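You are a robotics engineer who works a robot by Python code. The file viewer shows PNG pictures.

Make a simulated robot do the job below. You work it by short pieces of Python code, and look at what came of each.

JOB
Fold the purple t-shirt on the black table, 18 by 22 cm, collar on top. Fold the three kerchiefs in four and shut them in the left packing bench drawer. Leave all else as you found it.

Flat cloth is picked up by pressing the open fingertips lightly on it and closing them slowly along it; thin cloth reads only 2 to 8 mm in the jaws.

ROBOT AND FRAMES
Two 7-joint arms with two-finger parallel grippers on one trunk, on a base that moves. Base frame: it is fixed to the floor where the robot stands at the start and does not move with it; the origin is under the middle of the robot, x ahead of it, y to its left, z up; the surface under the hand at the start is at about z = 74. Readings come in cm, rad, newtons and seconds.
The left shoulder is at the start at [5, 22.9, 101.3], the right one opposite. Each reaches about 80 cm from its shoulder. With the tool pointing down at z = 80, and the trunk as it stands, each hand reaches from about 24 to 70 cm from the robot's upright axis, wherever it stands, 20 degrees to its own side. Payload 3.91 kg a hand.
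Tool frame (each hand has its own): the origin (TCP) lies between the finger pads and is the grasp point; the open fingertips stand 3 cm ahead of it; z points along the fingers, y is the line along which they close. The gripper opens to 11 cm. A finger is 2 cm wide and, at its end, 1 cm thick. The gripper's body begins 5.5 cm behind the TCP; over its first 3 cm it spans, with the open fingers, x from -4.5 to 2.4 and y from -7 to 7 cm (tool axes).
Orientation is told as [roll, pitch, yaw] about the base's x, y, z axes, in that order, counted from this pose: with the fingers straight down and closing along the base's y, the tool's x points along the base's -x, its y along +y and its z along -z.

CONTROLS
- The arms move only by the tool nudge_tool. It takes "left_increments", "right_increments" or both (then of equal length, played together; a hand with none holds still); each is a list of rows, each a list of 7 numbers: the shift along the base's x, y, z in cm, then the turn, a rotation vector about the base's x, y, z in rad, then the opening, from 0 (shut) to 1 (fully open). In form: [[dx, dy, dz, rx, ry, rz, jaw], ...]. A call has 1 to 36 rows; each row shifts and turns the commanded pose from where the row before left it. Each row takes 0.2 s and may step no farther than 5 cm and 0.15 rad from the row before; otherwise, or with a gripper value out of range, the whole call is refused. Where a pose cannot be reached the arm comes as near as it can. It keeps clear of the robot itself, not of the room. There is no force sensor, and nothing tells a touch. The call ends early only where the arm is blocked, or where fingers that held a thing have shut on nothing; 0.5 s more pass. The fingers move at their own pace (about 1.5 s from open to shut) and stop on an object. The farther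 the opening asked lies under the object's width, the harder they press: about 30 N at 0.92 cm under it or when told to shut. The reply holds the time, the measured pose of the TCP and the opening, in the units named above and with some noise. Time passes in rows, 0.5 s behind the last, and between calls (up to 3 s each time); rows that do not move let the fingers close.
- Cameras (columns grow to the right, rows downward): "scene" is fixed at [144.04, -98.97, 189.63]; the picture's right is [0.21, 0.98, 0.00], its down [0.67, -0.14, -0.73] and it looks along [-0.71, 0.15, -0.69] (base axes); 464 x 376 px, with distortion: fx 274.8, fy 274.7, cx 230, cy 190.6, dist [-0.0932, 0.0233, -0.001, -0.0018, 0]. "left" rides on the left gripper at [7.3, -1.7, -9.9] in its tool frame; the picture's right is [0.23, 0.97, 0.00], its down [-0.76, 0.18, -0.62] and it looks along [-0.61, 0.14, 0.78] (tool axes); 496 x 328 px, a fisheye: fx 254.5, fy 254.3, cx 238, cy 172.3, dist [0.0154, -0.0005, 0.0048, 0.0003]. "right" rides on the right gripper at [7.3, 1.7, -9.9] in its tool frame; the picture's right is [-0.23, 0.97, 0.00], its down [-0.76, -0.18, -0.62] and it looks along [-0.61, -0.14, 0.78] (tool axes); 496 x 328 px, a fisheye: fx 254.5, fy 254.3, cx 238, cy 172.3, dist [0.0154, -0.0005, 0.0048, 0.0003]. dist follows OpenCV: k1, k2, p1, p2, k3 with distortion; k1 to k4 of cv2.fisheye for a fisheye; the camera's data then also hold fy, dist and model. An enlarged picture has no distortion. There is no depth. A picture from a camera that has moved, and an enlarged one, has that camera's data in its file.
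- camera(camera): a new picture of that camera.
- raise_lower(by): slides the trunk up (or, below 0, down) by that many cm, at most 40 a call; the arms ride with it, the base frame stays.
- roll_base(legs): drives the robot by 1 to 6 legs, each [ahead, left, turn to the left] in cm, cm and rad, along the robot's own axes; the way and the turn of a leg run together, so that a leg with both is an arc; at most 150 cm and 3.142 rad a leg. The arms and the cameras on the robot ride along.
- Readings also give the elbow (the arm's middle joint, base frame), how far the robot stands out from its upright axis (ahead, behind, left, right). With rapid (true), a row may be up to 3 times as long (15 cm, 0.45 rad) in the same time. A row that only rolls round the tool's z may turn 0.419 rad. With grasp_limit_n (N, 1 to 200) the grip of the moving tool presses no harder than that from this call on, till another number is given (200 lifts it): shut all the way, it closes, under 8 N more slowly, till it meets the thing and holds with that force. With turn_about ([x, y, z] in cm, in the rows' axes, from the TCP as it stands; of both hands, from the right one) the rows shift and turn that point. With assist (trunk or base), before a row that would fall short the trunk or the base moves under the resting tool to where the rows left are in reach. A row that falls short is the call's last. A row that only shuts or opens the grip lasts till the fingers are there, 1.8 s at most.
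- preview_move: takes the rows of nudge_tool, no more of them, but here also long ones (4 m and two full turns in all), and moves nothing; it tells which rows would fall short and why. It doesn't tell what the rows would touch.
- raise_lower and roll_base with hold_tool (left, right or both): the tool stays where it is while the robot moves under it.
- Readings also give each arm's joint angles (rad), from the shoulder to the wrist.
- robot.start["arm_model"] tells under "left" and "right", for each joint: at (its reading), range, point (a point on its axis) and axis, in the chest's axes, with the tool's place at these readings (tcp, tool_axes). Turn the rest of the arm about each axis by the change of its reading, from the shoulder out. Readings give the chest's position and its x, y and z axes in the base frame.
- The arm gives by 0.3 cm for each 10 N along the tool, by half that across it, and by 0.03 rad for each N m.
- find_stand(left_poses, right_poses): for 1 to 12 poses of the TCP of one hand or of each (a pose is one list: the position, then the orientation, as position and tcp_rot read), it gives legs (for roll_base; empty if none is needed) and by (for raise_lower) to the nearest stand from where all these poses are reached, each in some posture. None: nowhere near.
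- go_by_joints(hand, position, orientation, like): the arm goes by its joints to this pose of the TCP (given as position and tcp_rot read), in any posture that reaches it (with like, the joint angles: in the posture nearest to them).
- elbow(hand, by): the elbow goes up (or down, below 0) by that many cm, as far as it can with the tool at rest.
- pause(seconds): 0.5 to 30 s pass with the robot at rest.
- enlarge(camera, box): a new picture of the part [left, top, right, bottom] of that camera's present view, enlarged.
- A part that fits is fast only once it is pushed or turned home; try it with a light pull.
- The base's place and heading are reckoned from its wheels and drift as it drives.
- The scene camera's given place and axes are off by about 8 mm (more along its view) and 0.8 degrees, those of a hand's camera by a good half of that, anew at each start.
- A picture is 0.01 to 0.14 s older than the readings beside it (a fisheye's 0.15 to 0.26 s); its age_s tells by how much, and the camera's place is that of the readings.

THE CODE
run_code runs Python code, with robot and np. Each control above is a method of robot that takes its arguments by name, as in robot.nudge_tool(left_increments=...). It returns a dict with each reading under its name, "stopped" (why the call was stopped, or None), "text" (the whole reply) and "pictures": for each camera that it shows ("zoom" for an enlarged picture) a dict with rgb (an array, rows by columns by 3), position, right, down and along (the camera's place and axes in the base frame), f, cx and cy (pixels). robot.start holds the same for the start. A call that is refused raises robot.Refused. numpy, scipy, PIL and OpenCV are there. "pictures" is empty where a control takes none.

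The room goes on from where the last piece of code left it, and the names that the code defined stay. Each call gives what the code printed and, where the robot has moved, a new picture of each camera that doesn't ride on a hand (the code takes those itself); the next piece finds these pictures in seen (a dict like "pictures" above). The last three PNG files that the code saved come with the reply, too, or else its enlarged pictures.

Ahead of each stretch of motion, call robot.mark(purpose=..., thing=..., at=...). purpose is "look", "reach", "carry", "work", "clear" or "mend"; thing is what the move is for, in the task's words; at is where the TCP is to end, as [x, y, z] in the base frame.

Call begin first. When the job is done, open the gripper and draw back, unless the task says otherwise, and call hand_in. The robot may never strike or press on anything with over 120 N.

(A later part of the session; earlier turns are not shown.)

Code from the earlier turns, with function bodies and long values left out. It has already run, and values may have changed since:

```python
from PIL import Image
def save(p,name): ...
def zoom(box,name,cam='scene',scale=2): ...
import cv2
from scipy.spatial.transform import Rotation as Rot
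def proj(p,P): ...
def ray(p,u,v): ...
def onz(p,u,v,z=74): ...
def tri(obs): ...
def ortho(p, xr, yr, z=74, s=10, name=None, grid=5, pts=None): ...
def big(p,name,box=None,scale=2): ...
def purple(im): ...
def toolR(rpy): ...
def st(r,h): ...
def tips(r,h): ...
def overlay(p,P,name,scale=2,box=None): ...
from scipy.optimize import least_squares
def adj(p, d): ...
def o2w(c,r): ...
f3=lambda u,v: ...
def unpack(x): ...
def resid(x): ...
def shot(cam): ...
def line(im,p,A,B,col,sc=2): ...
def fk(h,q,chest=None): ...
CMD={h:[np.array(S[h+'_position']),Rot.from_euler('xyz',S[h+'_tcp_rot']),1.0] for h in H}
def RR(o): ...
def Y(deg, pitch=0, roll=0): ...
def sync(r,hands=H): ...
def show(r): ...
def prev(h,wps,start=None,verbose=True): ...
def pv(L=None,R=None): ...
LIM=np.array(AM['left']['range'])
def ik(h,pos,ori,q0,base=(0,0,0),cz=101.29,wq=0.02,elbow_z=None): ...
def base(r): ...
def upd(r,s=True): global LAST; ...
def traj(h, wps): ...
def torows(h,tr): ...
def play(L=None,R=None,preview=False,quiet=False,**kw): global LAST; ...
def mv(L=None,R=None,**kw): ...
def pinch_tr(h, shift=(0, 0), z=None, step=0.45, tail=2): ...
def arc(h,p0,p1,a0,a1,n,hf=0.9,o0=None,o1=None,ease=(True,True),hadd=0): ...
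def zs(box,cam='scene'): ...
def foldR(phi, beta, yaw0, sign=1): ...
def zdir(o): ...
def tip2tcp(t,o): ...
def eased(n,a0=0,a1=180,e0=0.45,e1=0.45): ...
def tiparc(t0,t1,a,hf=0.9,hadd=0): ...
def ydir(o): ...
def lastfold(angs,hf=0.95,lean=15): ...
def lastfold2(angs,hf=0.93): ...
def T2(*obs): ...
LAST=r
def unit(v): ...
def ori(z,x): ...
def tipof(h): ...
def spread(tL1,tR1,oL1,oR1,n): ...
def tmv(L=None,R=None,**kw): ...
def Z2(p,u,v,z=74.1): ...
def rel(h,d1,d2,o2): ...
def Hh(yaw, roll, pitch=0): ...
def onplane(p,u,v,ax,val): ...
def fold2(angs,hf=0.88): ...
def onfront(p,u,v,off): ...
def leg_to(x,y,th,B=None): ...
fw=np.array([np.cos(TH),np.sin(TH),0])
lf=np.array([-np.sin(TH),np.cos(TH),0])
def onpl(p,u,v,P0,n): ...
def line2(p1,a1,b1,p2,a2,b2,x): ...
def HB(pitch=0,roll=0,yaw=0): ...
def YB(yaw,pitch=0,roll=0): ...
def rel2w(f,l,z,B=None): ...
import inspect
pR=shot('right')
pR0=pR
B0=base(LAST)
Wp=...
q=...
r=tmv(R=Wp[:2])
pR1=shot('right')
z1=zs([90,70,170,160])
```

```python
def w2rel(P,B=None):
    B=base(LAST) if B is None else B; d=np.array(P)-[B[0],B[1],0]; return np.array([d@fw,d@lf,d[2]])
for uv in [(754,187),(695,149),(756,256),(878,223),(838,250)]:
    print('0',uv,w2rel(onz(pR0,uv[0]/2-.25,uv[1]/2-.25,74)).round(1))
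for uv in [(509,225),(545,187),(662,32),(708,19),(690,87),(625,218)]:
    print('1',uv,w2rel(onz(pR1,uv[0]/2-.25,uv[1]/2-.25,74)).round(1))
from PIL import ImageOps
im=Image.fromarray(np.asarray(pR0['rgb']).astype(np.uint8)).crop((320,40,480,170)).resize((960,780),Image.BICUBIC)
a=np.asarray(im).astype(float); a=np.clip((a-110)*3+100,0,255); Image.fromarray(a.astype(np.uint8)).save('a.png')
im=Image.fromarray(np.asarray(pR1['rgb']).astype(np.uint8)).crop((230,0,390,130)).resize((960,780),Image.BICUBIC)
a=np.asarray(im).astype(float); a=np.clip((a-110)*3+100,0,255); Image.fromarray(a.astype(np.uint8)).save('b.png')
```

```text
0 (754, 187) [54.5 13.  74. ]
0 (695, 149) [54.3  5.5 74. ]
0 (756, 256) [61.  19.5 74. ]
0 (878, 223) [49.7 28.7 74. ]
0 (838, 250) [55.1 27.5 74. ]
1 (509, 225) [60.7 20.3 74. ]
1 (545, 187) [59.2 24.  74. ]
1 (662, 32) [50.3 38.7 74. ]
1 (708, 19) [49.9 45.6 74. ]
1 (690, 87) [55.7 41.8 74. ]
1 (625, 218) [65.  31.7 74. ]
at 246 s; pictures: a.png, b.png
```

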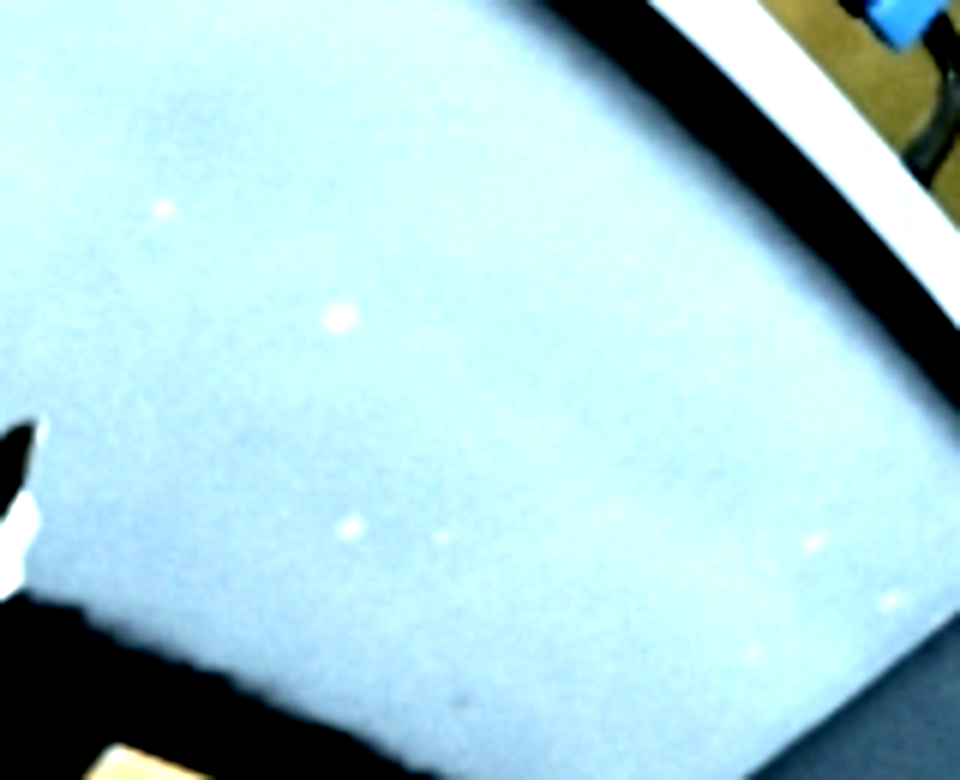

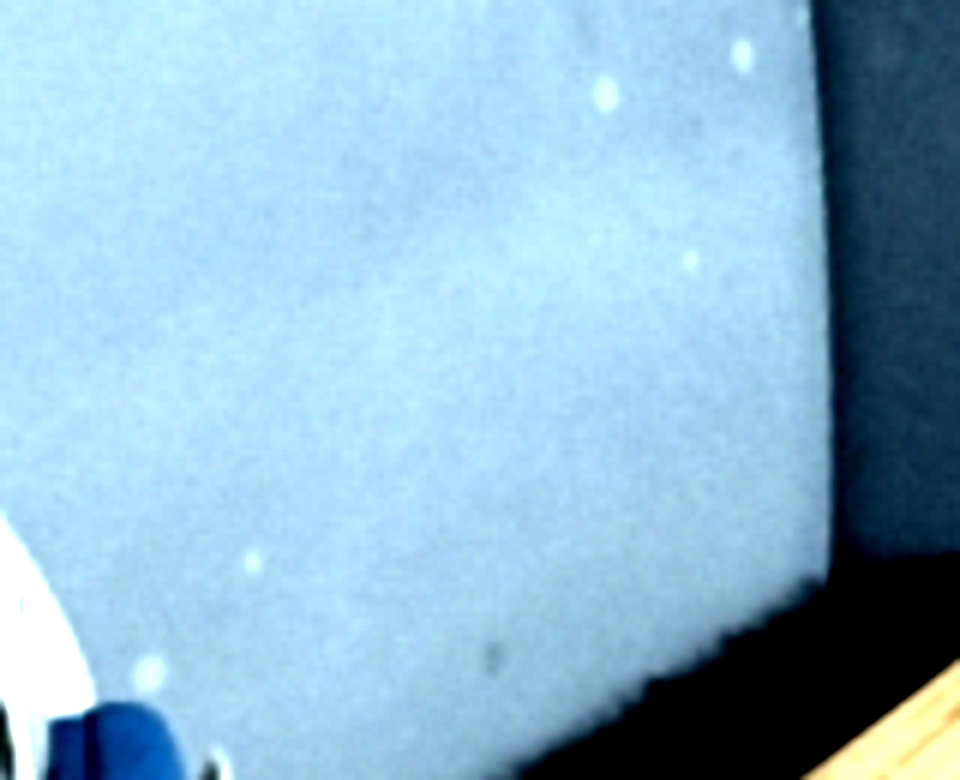

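```python
f0=lambda u,v:(pR0,640+u/3,80+v/3); f1=lambda u,v:(pR1,460+u/3,v/3)
for a,b in [((351,527),(150,673)),((442,538),(253,562)),((815,542),(606,94)),((890,601),(742,54)),((752,653),(690,260)),((462,700),(493,657))]:
    print(w2rel(T2(f0(*a),f1(*b))).round(2))
# walls
for uv in [(735,50),(737,200),(0,145),(150,60),(250,20)]: print('floor edge',w2rel(onz(pR1,uv[0]/2-.25,uv[1]/2-.25,73.5)).round(1))
for uv in [(0,290),(80,350)]: print('right floor edge',w2rel(onz(pR1,uv[0]-.25,uv[1]*0+ (242 if uv[0]==0 else 280),73.5)).round(1)) if uv[0]==0 else None
t,Rm,pts=fk('right',np.array(r['right_joint angles'])); print(t,np.round(pts,1))
```

```text
[ -38.56 -154.58   71.15] [0.07 0.07]
[62.35 22.12 71.15]
[ -34.48 -153.28   70.94] [0.09 0.09]
[60.82 26.12 70.94]
[ -18.02 -144.37   71.19] [0.21 0.21]
[50.94 42.02 71.19]
[ -14.51 -143.6    73.78] [0.25 0.25]
[49.97 45.49 73.78]
[ -10.41 -152.07   67.93] [0.16 0.16]
[58.18 50.08 67.93]
[ -26.22 -160.27   70.79] [0.03 0.03]
[67.3  34.79 70.79]
floor edge [53.6 50.7 73.5]
floor edge [70.4 50.6 73.5]
floor edge [42.3 -5.6 73.5]
floor edge [42.4  3.2 73.5]
floor edge [42.6  8.7 73.5]
right floor edge [ 58.6 -19.1  73.5]
[52.004  7.113 -7.855] [[  5.  -16.5   0. ]
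 [  5.  -22.9   0. ]
 [ 14.1 -24.8   0.4]
 [ 35.7 -27.5   1.7]
 [ 42.1 -20.3   3.8]
 [ 51.9  -3.    8.2]
 [ 51.9  -0.1   3.6]]
at 246 s; pictures: none, as the robot has not moved
```

```python
z2=zs([100,100,160,160])
P=np.vstack([tips(LAST,'left'),tips(LAST,'right')])
overlay(z2,P,'a.png',scale=2)
print(z2['rgb'].shape, (proj(z2,P)*2).round(0))
```

```text
(380, 464, 3) [[574. 487.]
 [571. 505.]
 [574. 519.]
 [577. 501.]
 [570. 471.]
 [567. 489.]
 [563. 475.]
 [566. 457.]
 [250. 251.]
 [284. 248.]
 [289. 250.]
 [254. 252.]
 [248. 250.]
 [283. 248.]
 [278. 247.]
 [243. 249.]]
at 246 s; pictures: a.png
```

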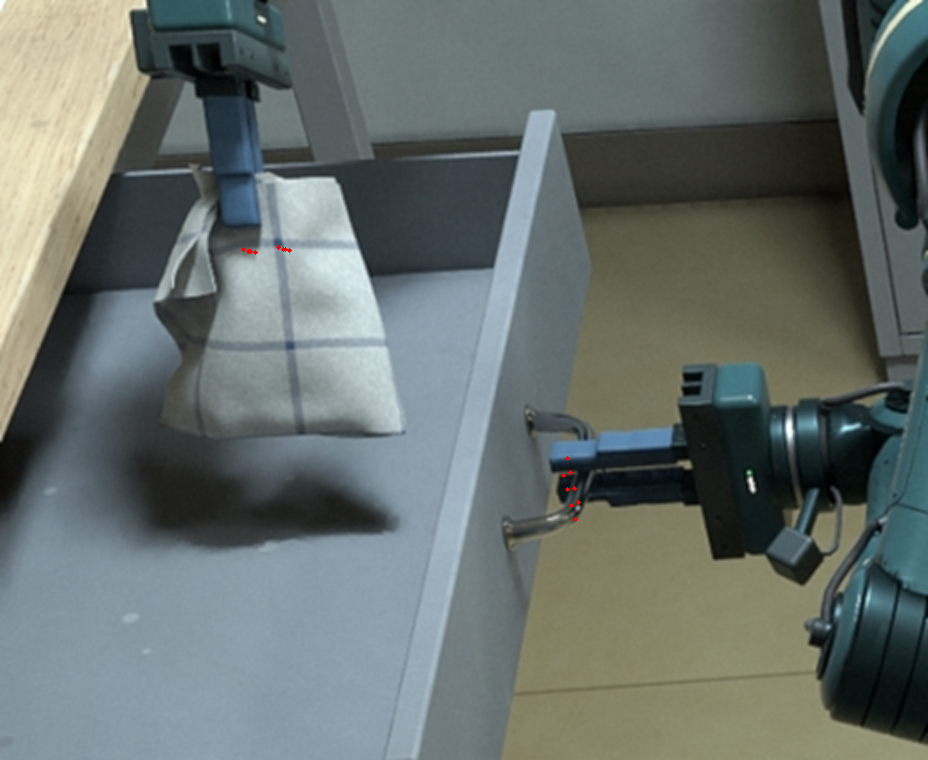

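```python
def drifted(p,d,B):
    # scene picture expressed in the odometry frame; d=(dx,dy,dth): true = Rz(dth)(odo-B)+B+d
    q=dict(p); Rz=Rot.from_euler('z',-d[2]); c=np.array([B[0],B[1],0])
    q['position']=Rz.apply(np.array(p['position'])-c-[d[0],d[1],0])+c
    for k in ('right','down','along'): q[k]=Rz.apply(np.array(p[k]))
    return q
obs=[(P[11],(225,226)),(P[10],(259,224)),(P[7],(553,443)),(P[6],(550,460))]
def res(d): 
    q=drifted(z2,d,B0); return np.concatenate([(proj(q,X[None])[0]+.5)*2-np.array(uv) for X,uv in obs])
s=least_squares(res,[0,0,0]); print(s.x,s.fun.round(1)); DR=s.x
q=drifted(z2,DR,B0)
for sc,a,b in [((131,618),(351,527),(150,673)),((146,651),(442,538),(253,562))]:
    print(w2rel(T2((q,*sc),f1(*b))).round(2),w2rel(T2((q,*sc),f0(*a))).round(2))
print(w2rel(T2((q,268,547),(pR0,754,187))).round(2),w2rel(T2((q,51,491),(pR0,756,256))).round(2))
print(w2rel(T2((q,268,547),(pR0,695,149))).round(2),w2rel(T2((q,131,618),(pR0,754,187))).round(2))
for uv in [(530,111),(553,111)]: print('front top', w2rel(onz(q,uv[0]/2-.25,uv[1]/2-.25,84)).round(1))
for uv in [(490,268),(100,290)]:
    for z in (71,73): print('floor/right wall', w2rel(onz(q,uv[0]/2-.25,uv[1]/2-.25,z)).round(1))
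```

```text
[-4.032 -1.785  0.029] [ 6.6  9.4  7.   8.9 -7.3 -7.7 -6.5 -7.7]
[ -39.27 -154.04   72.49] [0.29 0.29]
[ -39.54 -154.19   72.37] [0.2 0.2]
[61.86 21.39 72.49] [62.02 21.12 72.37]
[ -35.44 -152.77   72.45] [0.36 0.36]
[ -35.71 -152.93   72.34] [0.26 0.26]
[60.36 25.13 72.45] [60.54 24.88 72.34]
[ -45.99 -146.86   72.37] [0.03 0.03]
[ -43.39 -154.46   77.93] [3.15 3.15]
[55.09 14.26 72.37] [62.53 17.3  77.93]
[ -51.79 -147.9    68.75] [0.27 0.27]
[ -42.62 -151.94   69.23] [3.52 3.52]
[56.47  8.52 68.75] [59.97 17.92 69.23]
front top [ 38.9 -19.2  84. ]
front top [ 37.4 -19.   84. ]
floor/right wall [ 44.8 -22.4  71. ]
floor/right wall [ 44.  -18.6  73. ]
floor/right wall [ 71.5 -23.6  71. ]
floor/right wall [ 70.3 -19.7  73. ]
at 246 s; pictures: none, as the robot has not moved
```

```python
Wp=[(4,rel2w(53,11,85),YB(0,0,43),0),(4,rel2w(53,8,79.2),YB(0,0,47),0),(4,rel2w(53,3.5,74.8),YB(0,0,47),0)]
r=tmv(R=Wp,preview=True)
robot.mark(purpose='carry',thing='white kerchief',at=[float(v) for v in tip2tcp(Wp[-1][1],Wp[-1][2])])
if 'short' not in r['text']:
    r=tmv(R=Wp)
    print(r['right_joint angles'],w2rel(r['right_elbow']))
    pR1=shot('right'); big(pR1,'r.png')
    z1=zs([95,95,165,165]); big(z1,'z1.png',scale=2)
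```

```text
preview: every row is in reach
right 12 rows; max step 2.01 cm 0.048 rad
t=248.9 stop=None base=[-56.95, -91.02, -1.623]
  l p=[-42.17, -125.44, 77.96] rpy=[90.0, 0.1, 176.6] w=1.13 dcmd=[-0.0, -0.13, -0.09]
  r p=[-58.78, -144.09, 76.84] rpy=[47.1, 0.0, -93.3] w=0.32 dcmd=[0.01, -0.09, -0.01]
[1.169, 0.438, -1.306, 1.337, 1.815, -0.983, 0.66] [ 31.964 -34.014  90.6  ]
at 249 s; pictures: scene, r.png, z1.png
```

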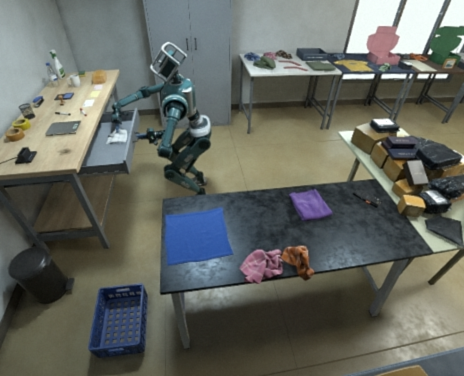

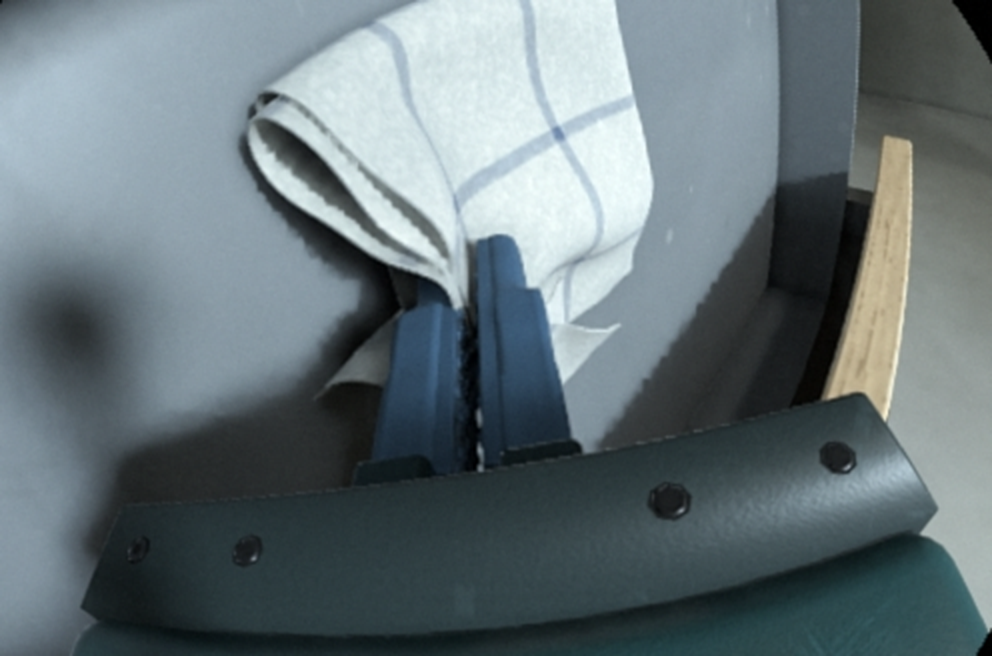

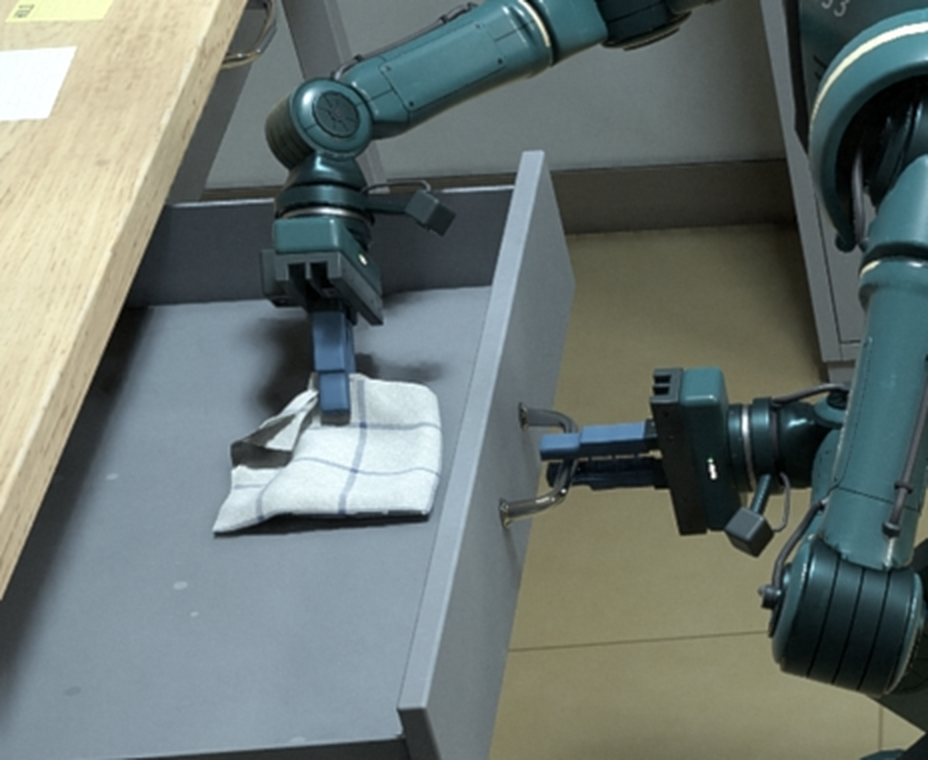

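```python
z2=zs([108,120,132,146]); big(z2,'z1.png',scale=2)
z3=zs([140,90,330,220],'right'); big(z3,'z2.png',scale=2)
q=drifted(z2,DR,B0)
for uv in [(320,398),(620,325),(633,268),(652,190),(250,115)]: print(uv,w2rel(onz(pR1,uv[0]/2-.25,uv[1]/2-.25,73)).round(1),w2rel(onz(pR1,uv[0]/2-.25,uv[1]/2-.25,76)).round(1))
```

```text
(320, 398) [54.5 -1.6 73. ] [52.3 -2.3 76. ]
(620, 325) [62.8 13.6 73. ] [58.3  8.8 76. ]
(633, 268) [60.3 15.2 73. ] [56.5 10.  76. ]
(652, 190) [57.  17.9 73. ] [54.1 11.9 76. ]
(250, 115) [47.  -0.1 73. ] [46.8 -1.2 76. ]
at 249 s; pictures: z1.png, z2.png
```

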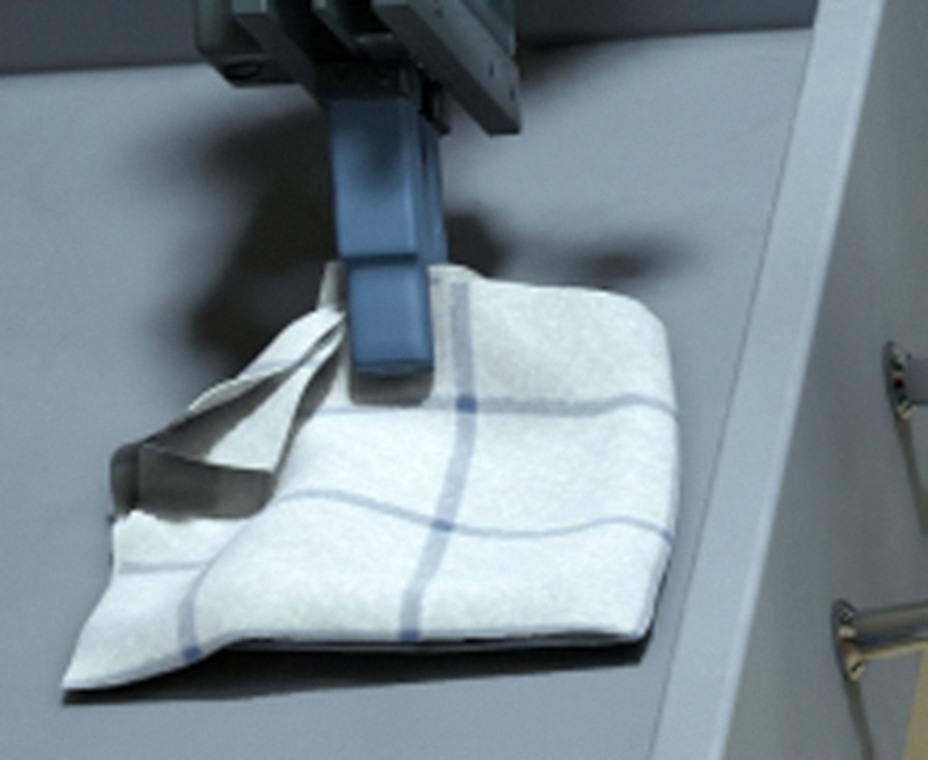

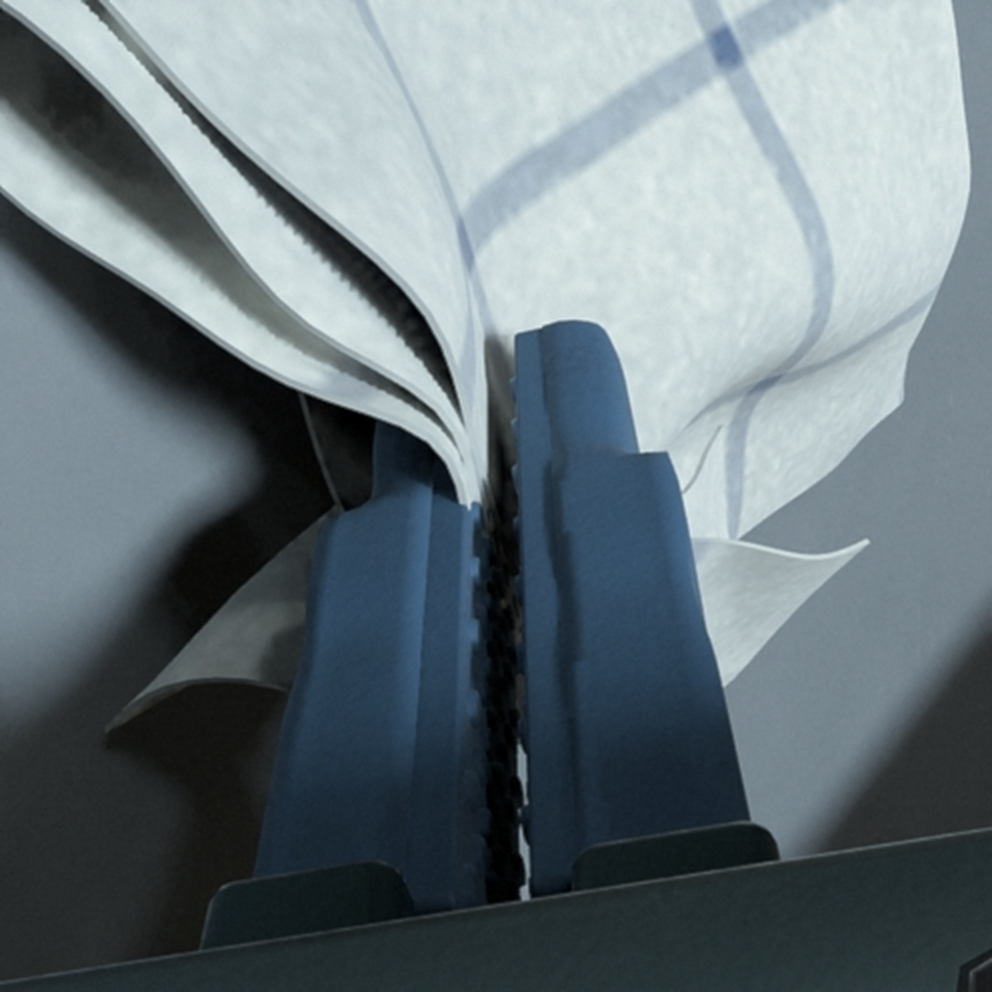

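```python
Wp=[(3,rel2w(51.2,3,74.5),YB(0,0,48),0),(3,rel2w(51.2,2.8,74.5),YB(0,0,48),1.8),(4,rel2w(51.5,-1.5,75.3),YB(0,0,46),1.8),(5,rel2w(53,-1,83),YB(0,0,25),1.8)]
r=tmv(R=Wp,preview=True)
robot.mark(purpose='clear',thing='white kerchief',at=[float(v) for v in tip2tcp(Wp[-1][1],Wp[-1][2])])
if 'short' not in r['text']:
    r=tmv(R=Wp)
    pR1=shot('right'); big(pR1,'r.png')
    z2=zs([106,118,136,148]); big(z2,'z1.png',scale=2)
```

```text
preview: every row is in reach
right 15 rows; max step 2.26 cm 0.073 rad
t=252.7 stop=None base=[-56.96, -91.02, -1.623]
  l p=[-42.17, -125.43, 77.96] rpy=[90.0, 0.1, 176.6] w=1.13 dcmd=[-0.0, -0.12, -0.09]
  r p=[-62.37, -143.84, 85.74] rpy=[24.9, 0.1, -93.5] w=1.84 dcmd=[-0.01, -0.05, 0.02]
at 253 s; pictures: scene, r.png, z1.png
```

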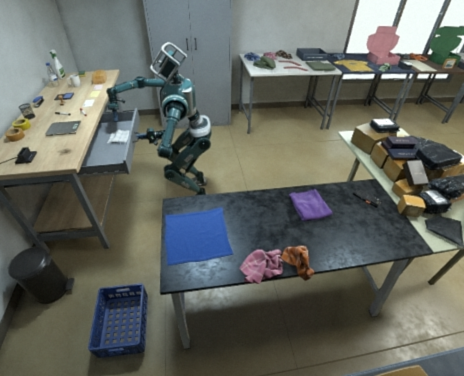

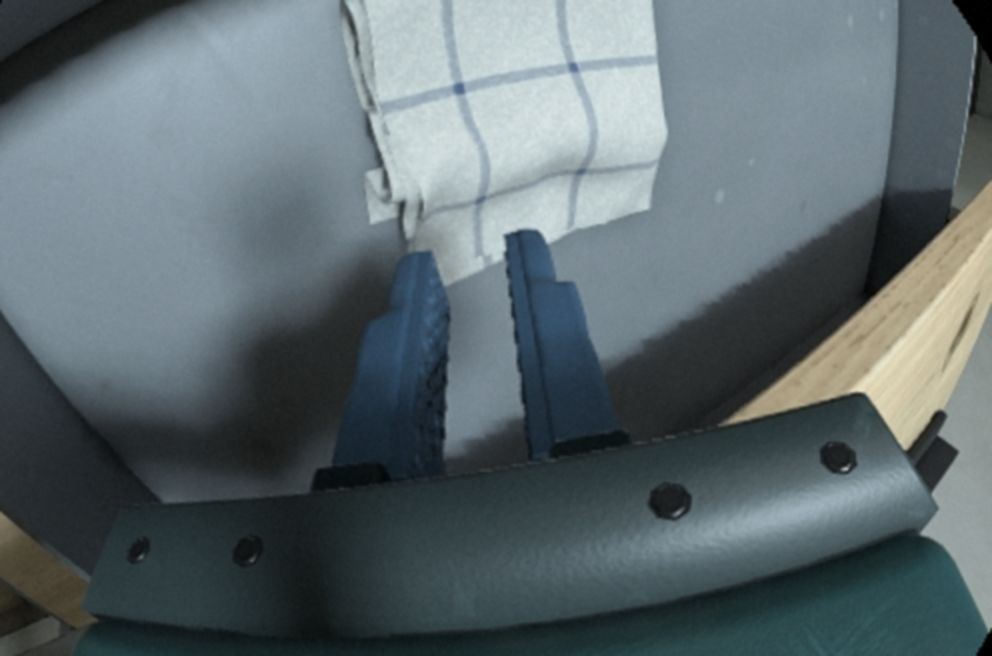

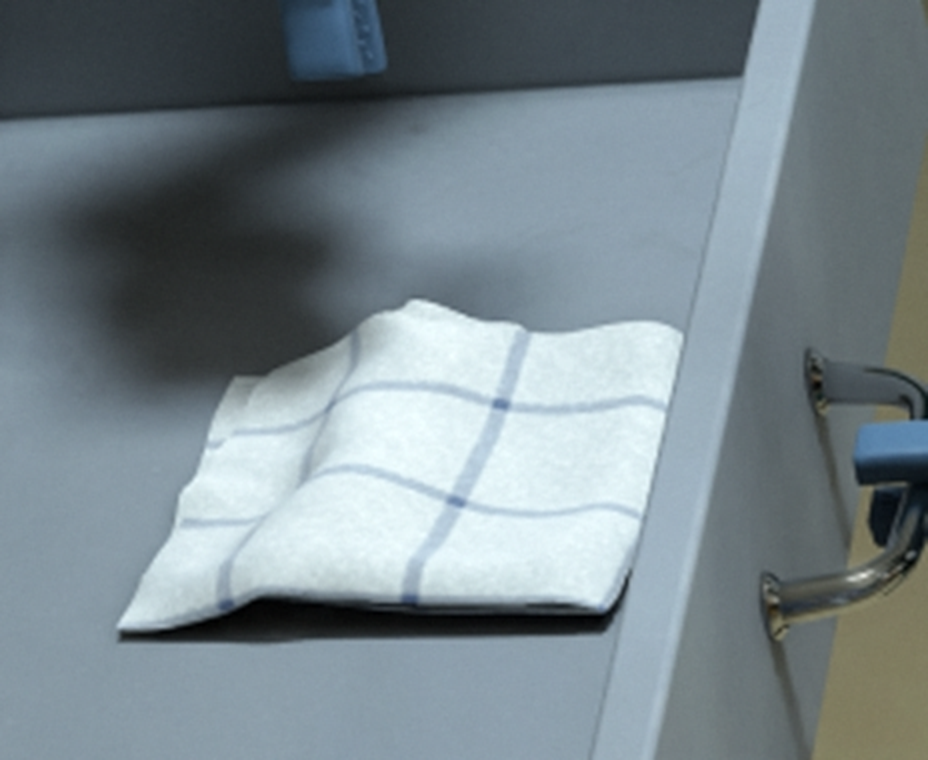

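```python
z3=zs([160,10,260,150],'right'); big(z3,'z2.png',scale=2)
rr=lambda P: np.array([w2rel(p) for p in P])
def ortho_rel(p,fr,lr,z,s,name,B=None):
    B=base(LAST) if B is None else B
    fs=np.arange(fr[1],fr[0],-1/s); ls=np.arange(lr[1],lr[0],-1/s); F,L=np.meshgrid(fs,ls,indexing='ij')
    W=np.array([B[0],B[1],z])+F[...,None]*fw+L[...,None]*lf
    uv=proj(p,W).astype(np.float32); im=cv2.remap(np.asarray(p['rgb']).astype(np.uint8),uv[...,0],uv[...,1],cv2.INTER_CUBIC); ov=im.copy()
    for f in range(int(np.ceil(fr[0]/5))*5,int(fr[1])+1,5):
        y=int((fr[1]-f)*s); cv2.line(ov,(0,y),(im.shape[1],y),(255,255,0),1); cv2.putText(im,str(f),(2,y+4),0,0.5,(255,0,0),1)
    for l in range(int(np.ceil(lr[0]/5))*5,int(lr[1])+1,5):
        x=int((lr[1]-l)*s); cv2.line(ov,(x,0),(x,im.shape[0]),(255,255,0),1); cv2.putText(im,str(l),(x-8,14),0,0.5,(255,0,0),1)
    Image.fromarray(cv2.addWeighted(ov,0.25,im,0.75,0)).save(name)
ortho_rel(pR1,(38,68),(-8,24),73.3,25,'a.png')
ortho_rel(drifted(z2,DR,B0),(38,68),(-8,24),73.3,25,'b.png')
```

```text
at 253 s; pictures: z2.png, a.png, b.png
```

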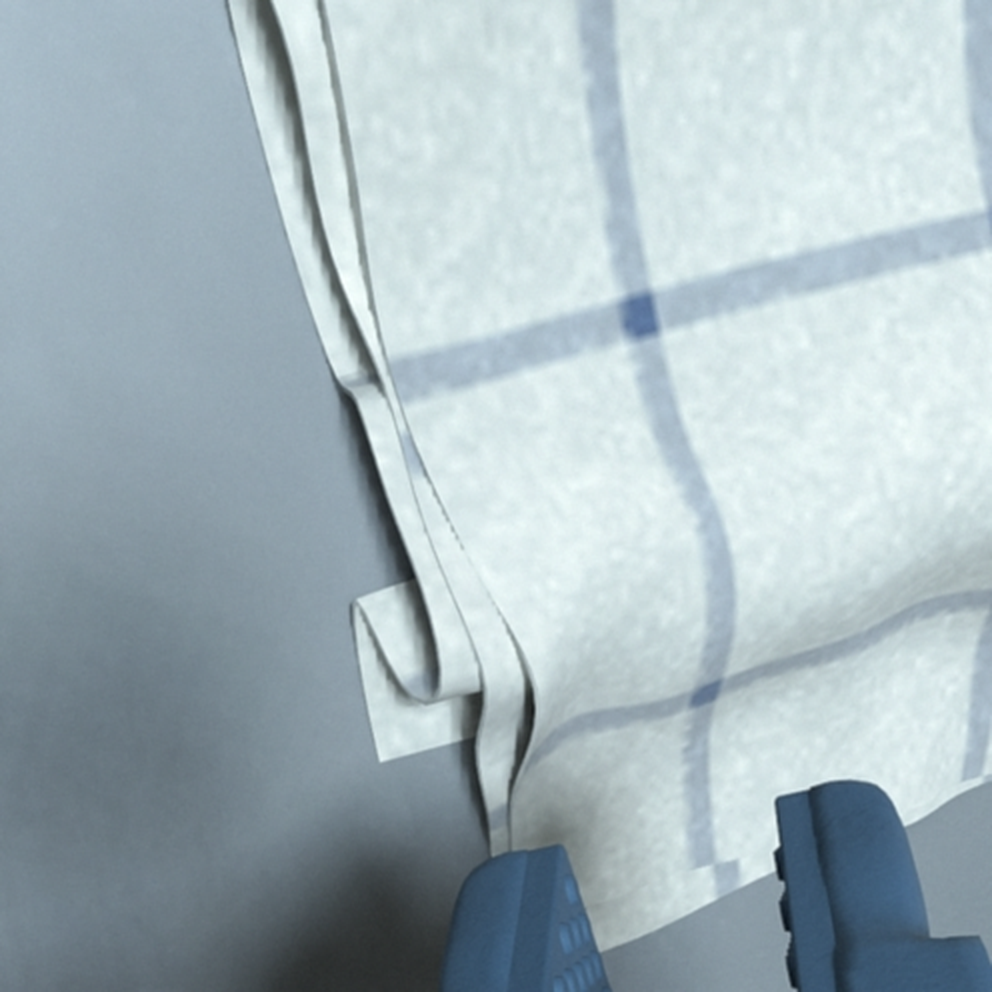

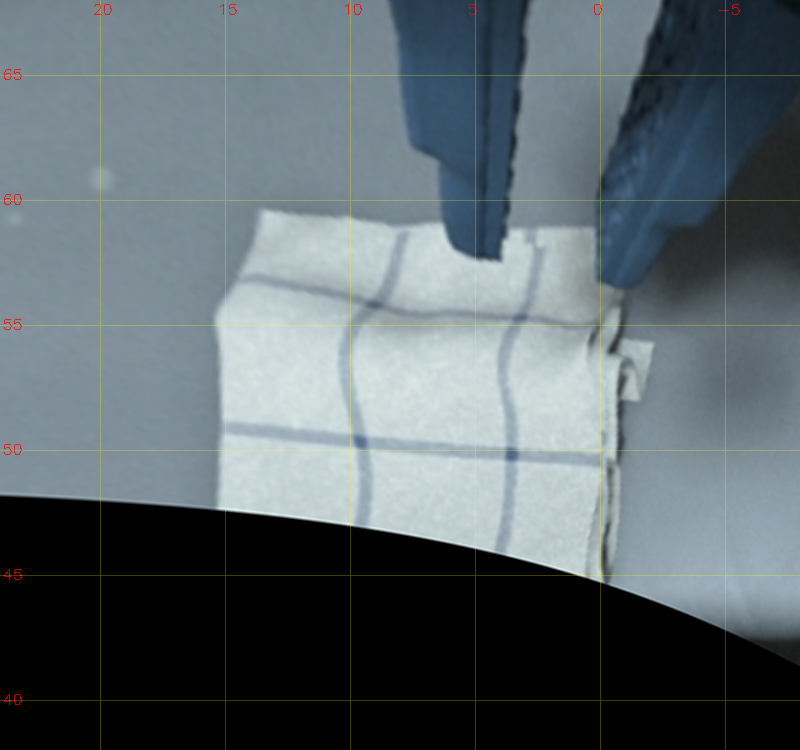

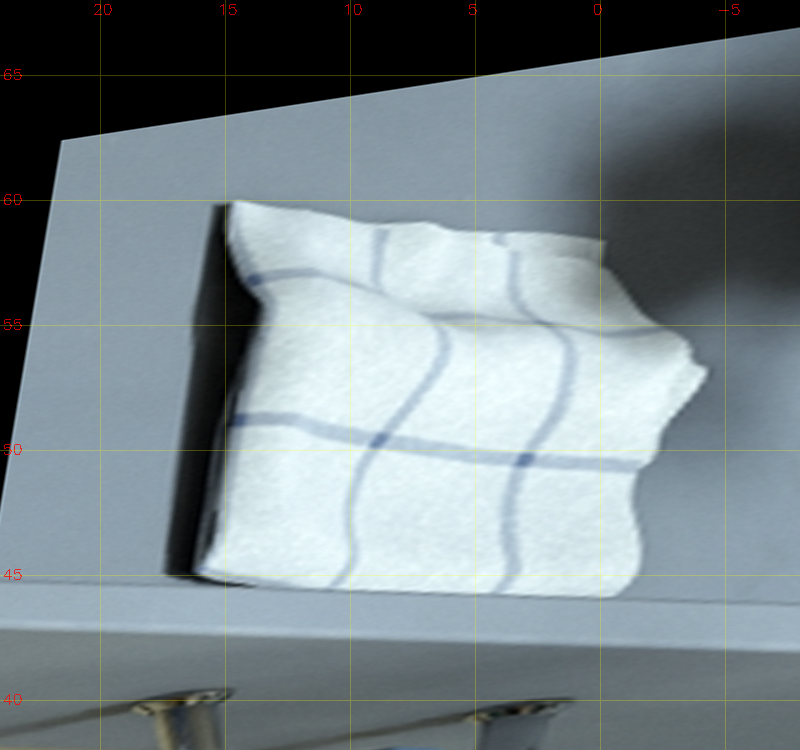

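```python
pR2=pR1; z3a=z3
oP=YB(0,-4,-3)
Wp=[(5,rel2w(54.2,-4.6,77),oP,4)]
r=tmv(R=Wp+[(3,rel2w(54.2,-4.6,72.5),oP,4),(4,rel2w(59,-4.6,72.5),oP,4)],preview=True)
robot.mark(purpose='mend',thing='white kerchief',at=[float(v) for v in tip2tcp(rel2w(59,-4.6,72.6),oP)])
if 'short' not in r['text']:
    r=tmv(R=Wp)
    pR1=shot('right'); big(pR1,'r.png')
    z3=zs([200,40,330,170],'right'); big(z3,'z2.png',scale=2)
    z2=zs([95,95,165,165]); big(z2,'z1.png',scale=2)
```

```text
preview: every row is in reach
right 12 rows; max step 1.87 cm 0.099 rad
t=254.1 stop=None base=[-56.96, -91.02, -1.623]
  l p=[-42.17, -125.43, 77.96] rpy=[90.0, 0.1, 176.7] w=1.13 dcmd=[-0.0, -0.12, -0.09]
  r p=[-64.55, -144.71, 80.01] rpy=[-2.7, -3.9, -93.2] w=3.98 dcmd=[0.05, -0.06, 0.02]
at 254 s; pictures: scene, r.png, z2.png, z1.png
```

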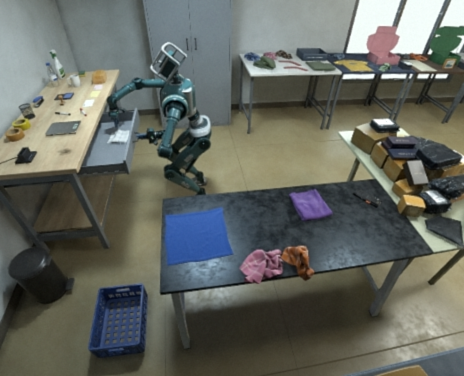

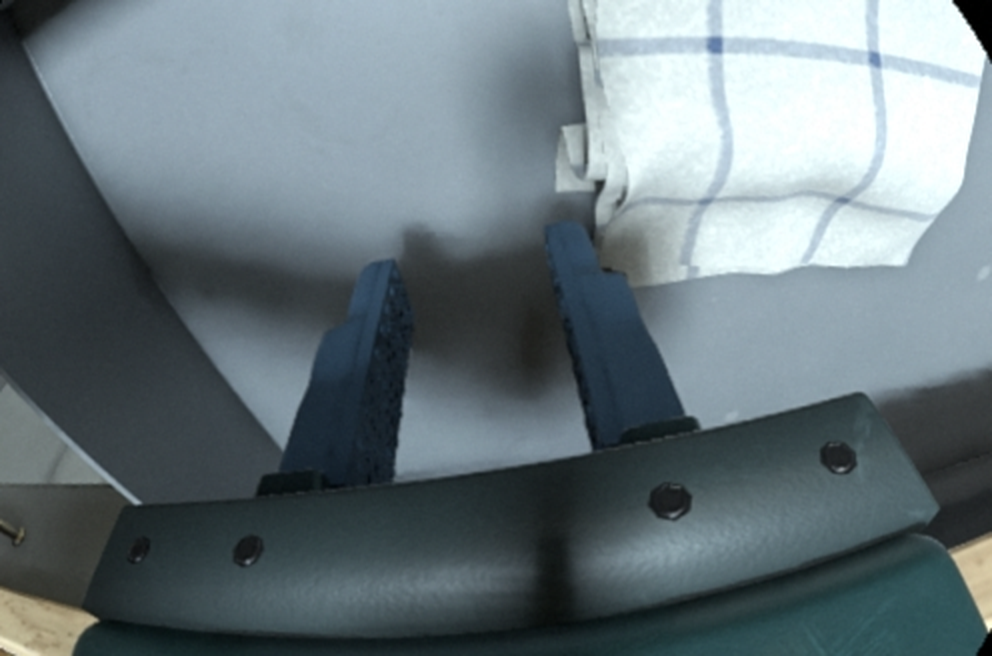

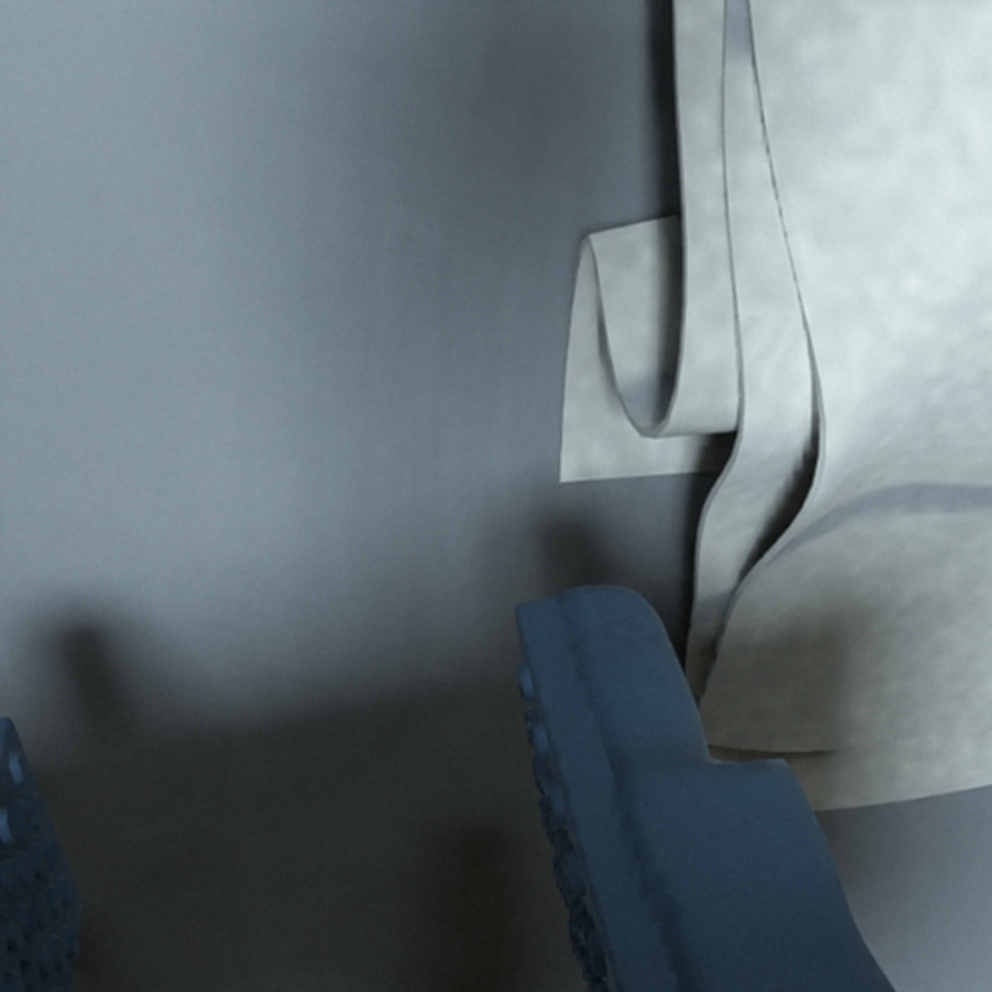

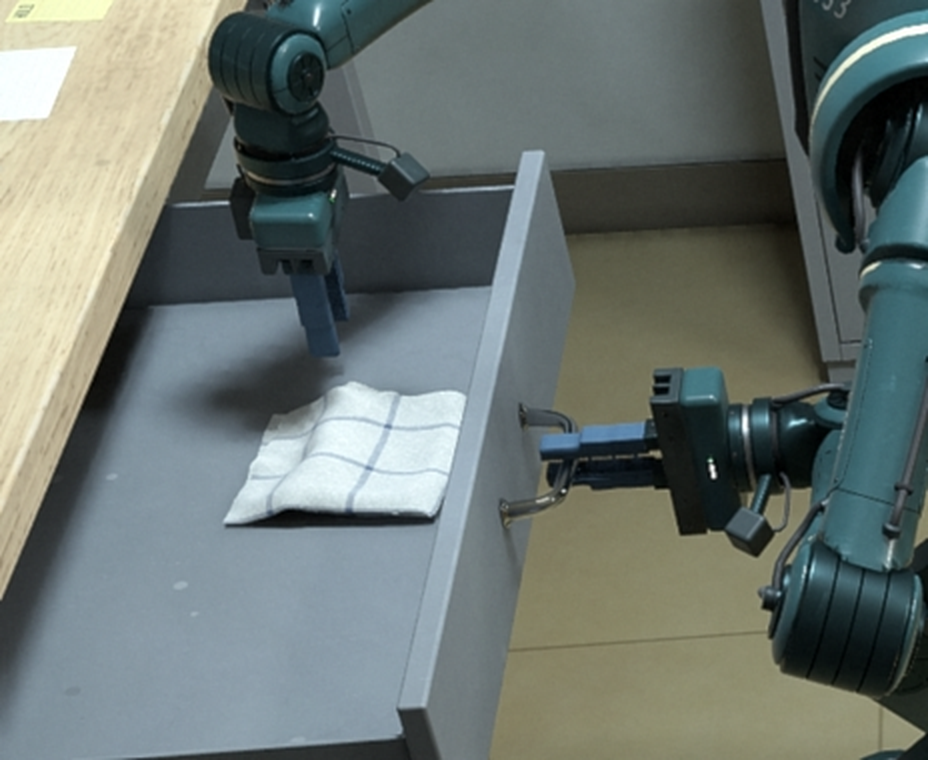

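```python
for a,b in [((380,761),(561,481)),((355,600),(587,235)),((428,700),(655,436))]:
    print(w2rel(T2((z3a,*a),(z3,*b))).round(2))
for z in (72.2,72.6,73): print(w2rel(Z2(z3,561,481,z)).round(2))
print(np.array([w2rel(p) for p in tips(LAST,'right')]).round(2))
```

```text
[ -62.05 -145.88   71.53] [0.03 0.03]
[55.07 -1.82 71.53]
[ -61.36 -143.42   71.59] [0.02 0.02]
[52.56 -1.29 71.59]
[ -61.2  -144.55   73.69] [0.08 0.08]
[53.68 -1.06 73.69]
[ -62.03 -145.56   72.2 ]
[54.75 -1.83 72.2 ]
[ -62.03 -145.36   72.6 ]
[54.54 -1.84 72.6 ]
[ -62.04 -145.15   73.  ]
[54.34 -1.86 73.  ]
[[55.25 -6.52 77.18]
 [53.25 -6.52 77.05]
 [53.25 -7.52 77.09]
 [55.25 -7.52 77.23]
 [55.25 -2.54 76.99]
 [53.25 -2.55 76.86]
 [53.25 -1.55 76.81]
 [55.25 -1.54 76.95]]
at 254 s; pictures: none, as the robot has not moved
```

```python
r=tmv(R=[(4,rel2w(54.9,-3.95,72.7),oP,4)])
z=72.7
while r['right_position'][2]-CMD['right'][0][2]<0.09 and z>71.1:
    z-=0.4; r=tmv(R=[(1,rel2w(54.9,-3.95,z),oP,4)])
print(z); zc=z
pR1=shot('right'); z3=zs([200,40,330,170],'right'); big(z3,'z2.png',scale=2)
```

```text
t=255.1 stop=None base=[-56.96, -91.02, -1.623]
  l p=[-42.17, -125.43, 77.96] rpy=[90.0, 0.1, 176.7] w=1.13 dcmd=[-0.0, -0.12, -0.09]
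  r p=[-63.95, -145.45, 75.94] rpy=[-2.5, -3.9, -93.2] w=3.98 dcmd=[0.04, -0.06, 0.25]
72.7
at 255 s; pictures: scene, z2.png
```

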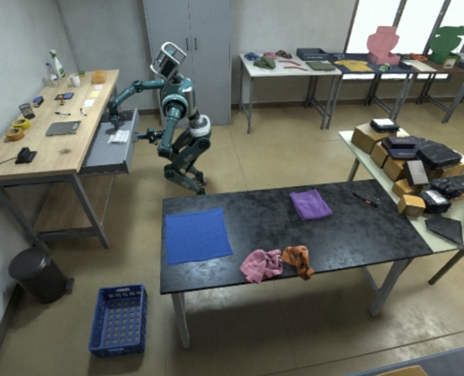

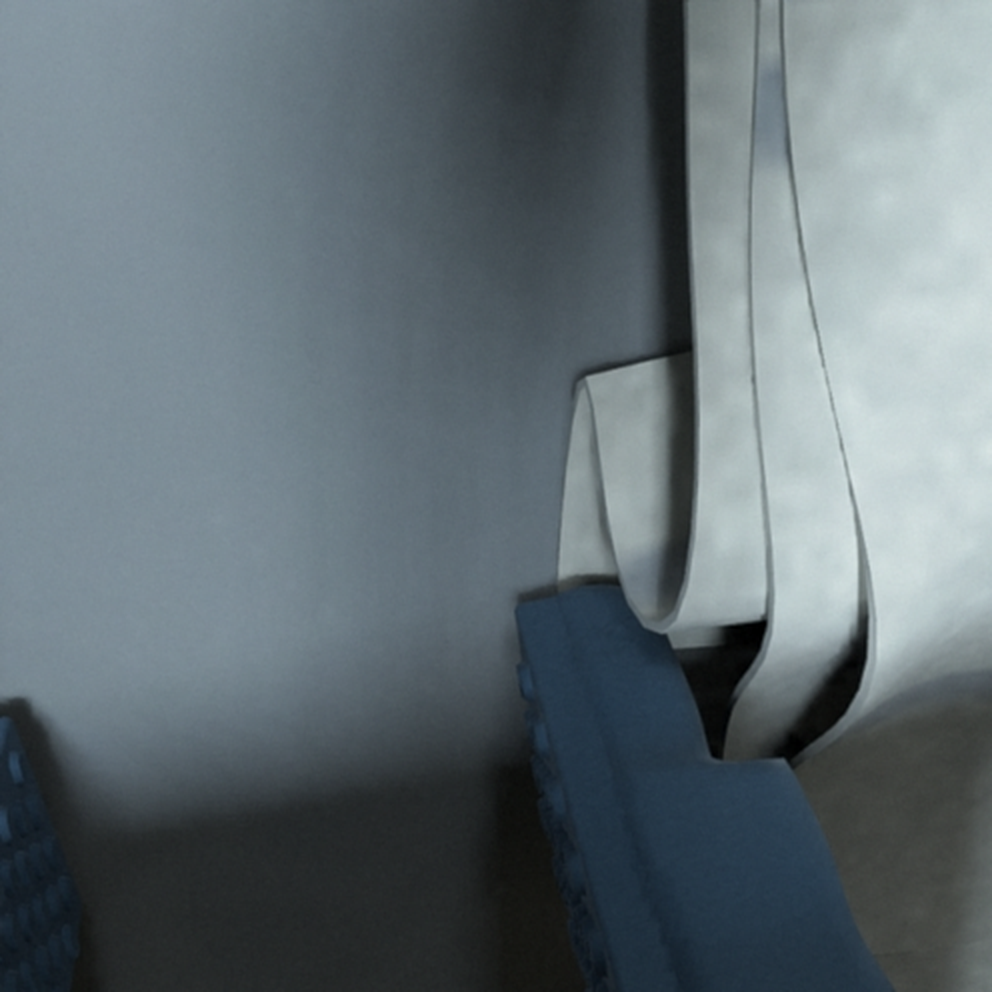

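```python
r=tmv(R=[(7,rel2w(59.4,-3.8,72.72),YB(0,-5,-3),4)])
pR1=shot('right'); big(pR1,'r.png'); z3=zs([200,20,360,180],'right'); big(z3,'z2.png',scale=2)
z2=zs([106,118,136,148]); big(z2,'z1.png',scale=2)
```

```text
t=256.8 stop=None base=[-56.95, -91.02, -1.623]
  l p=[-42.17, -125.43, 77.96] rpy=[90.0, 0.1, 176.7] w=1.13 dcmd=[-0.0, -0.12, -0.09]
  r p=[-64.03, -149.88, 75.95] rpy=[-2.6, -4.7, -93.0] w=3.98 dcmd=[0.07, -0.04, 0.25]
at 257 s; pictures: scene, r.png, z2.png, z1.png
```

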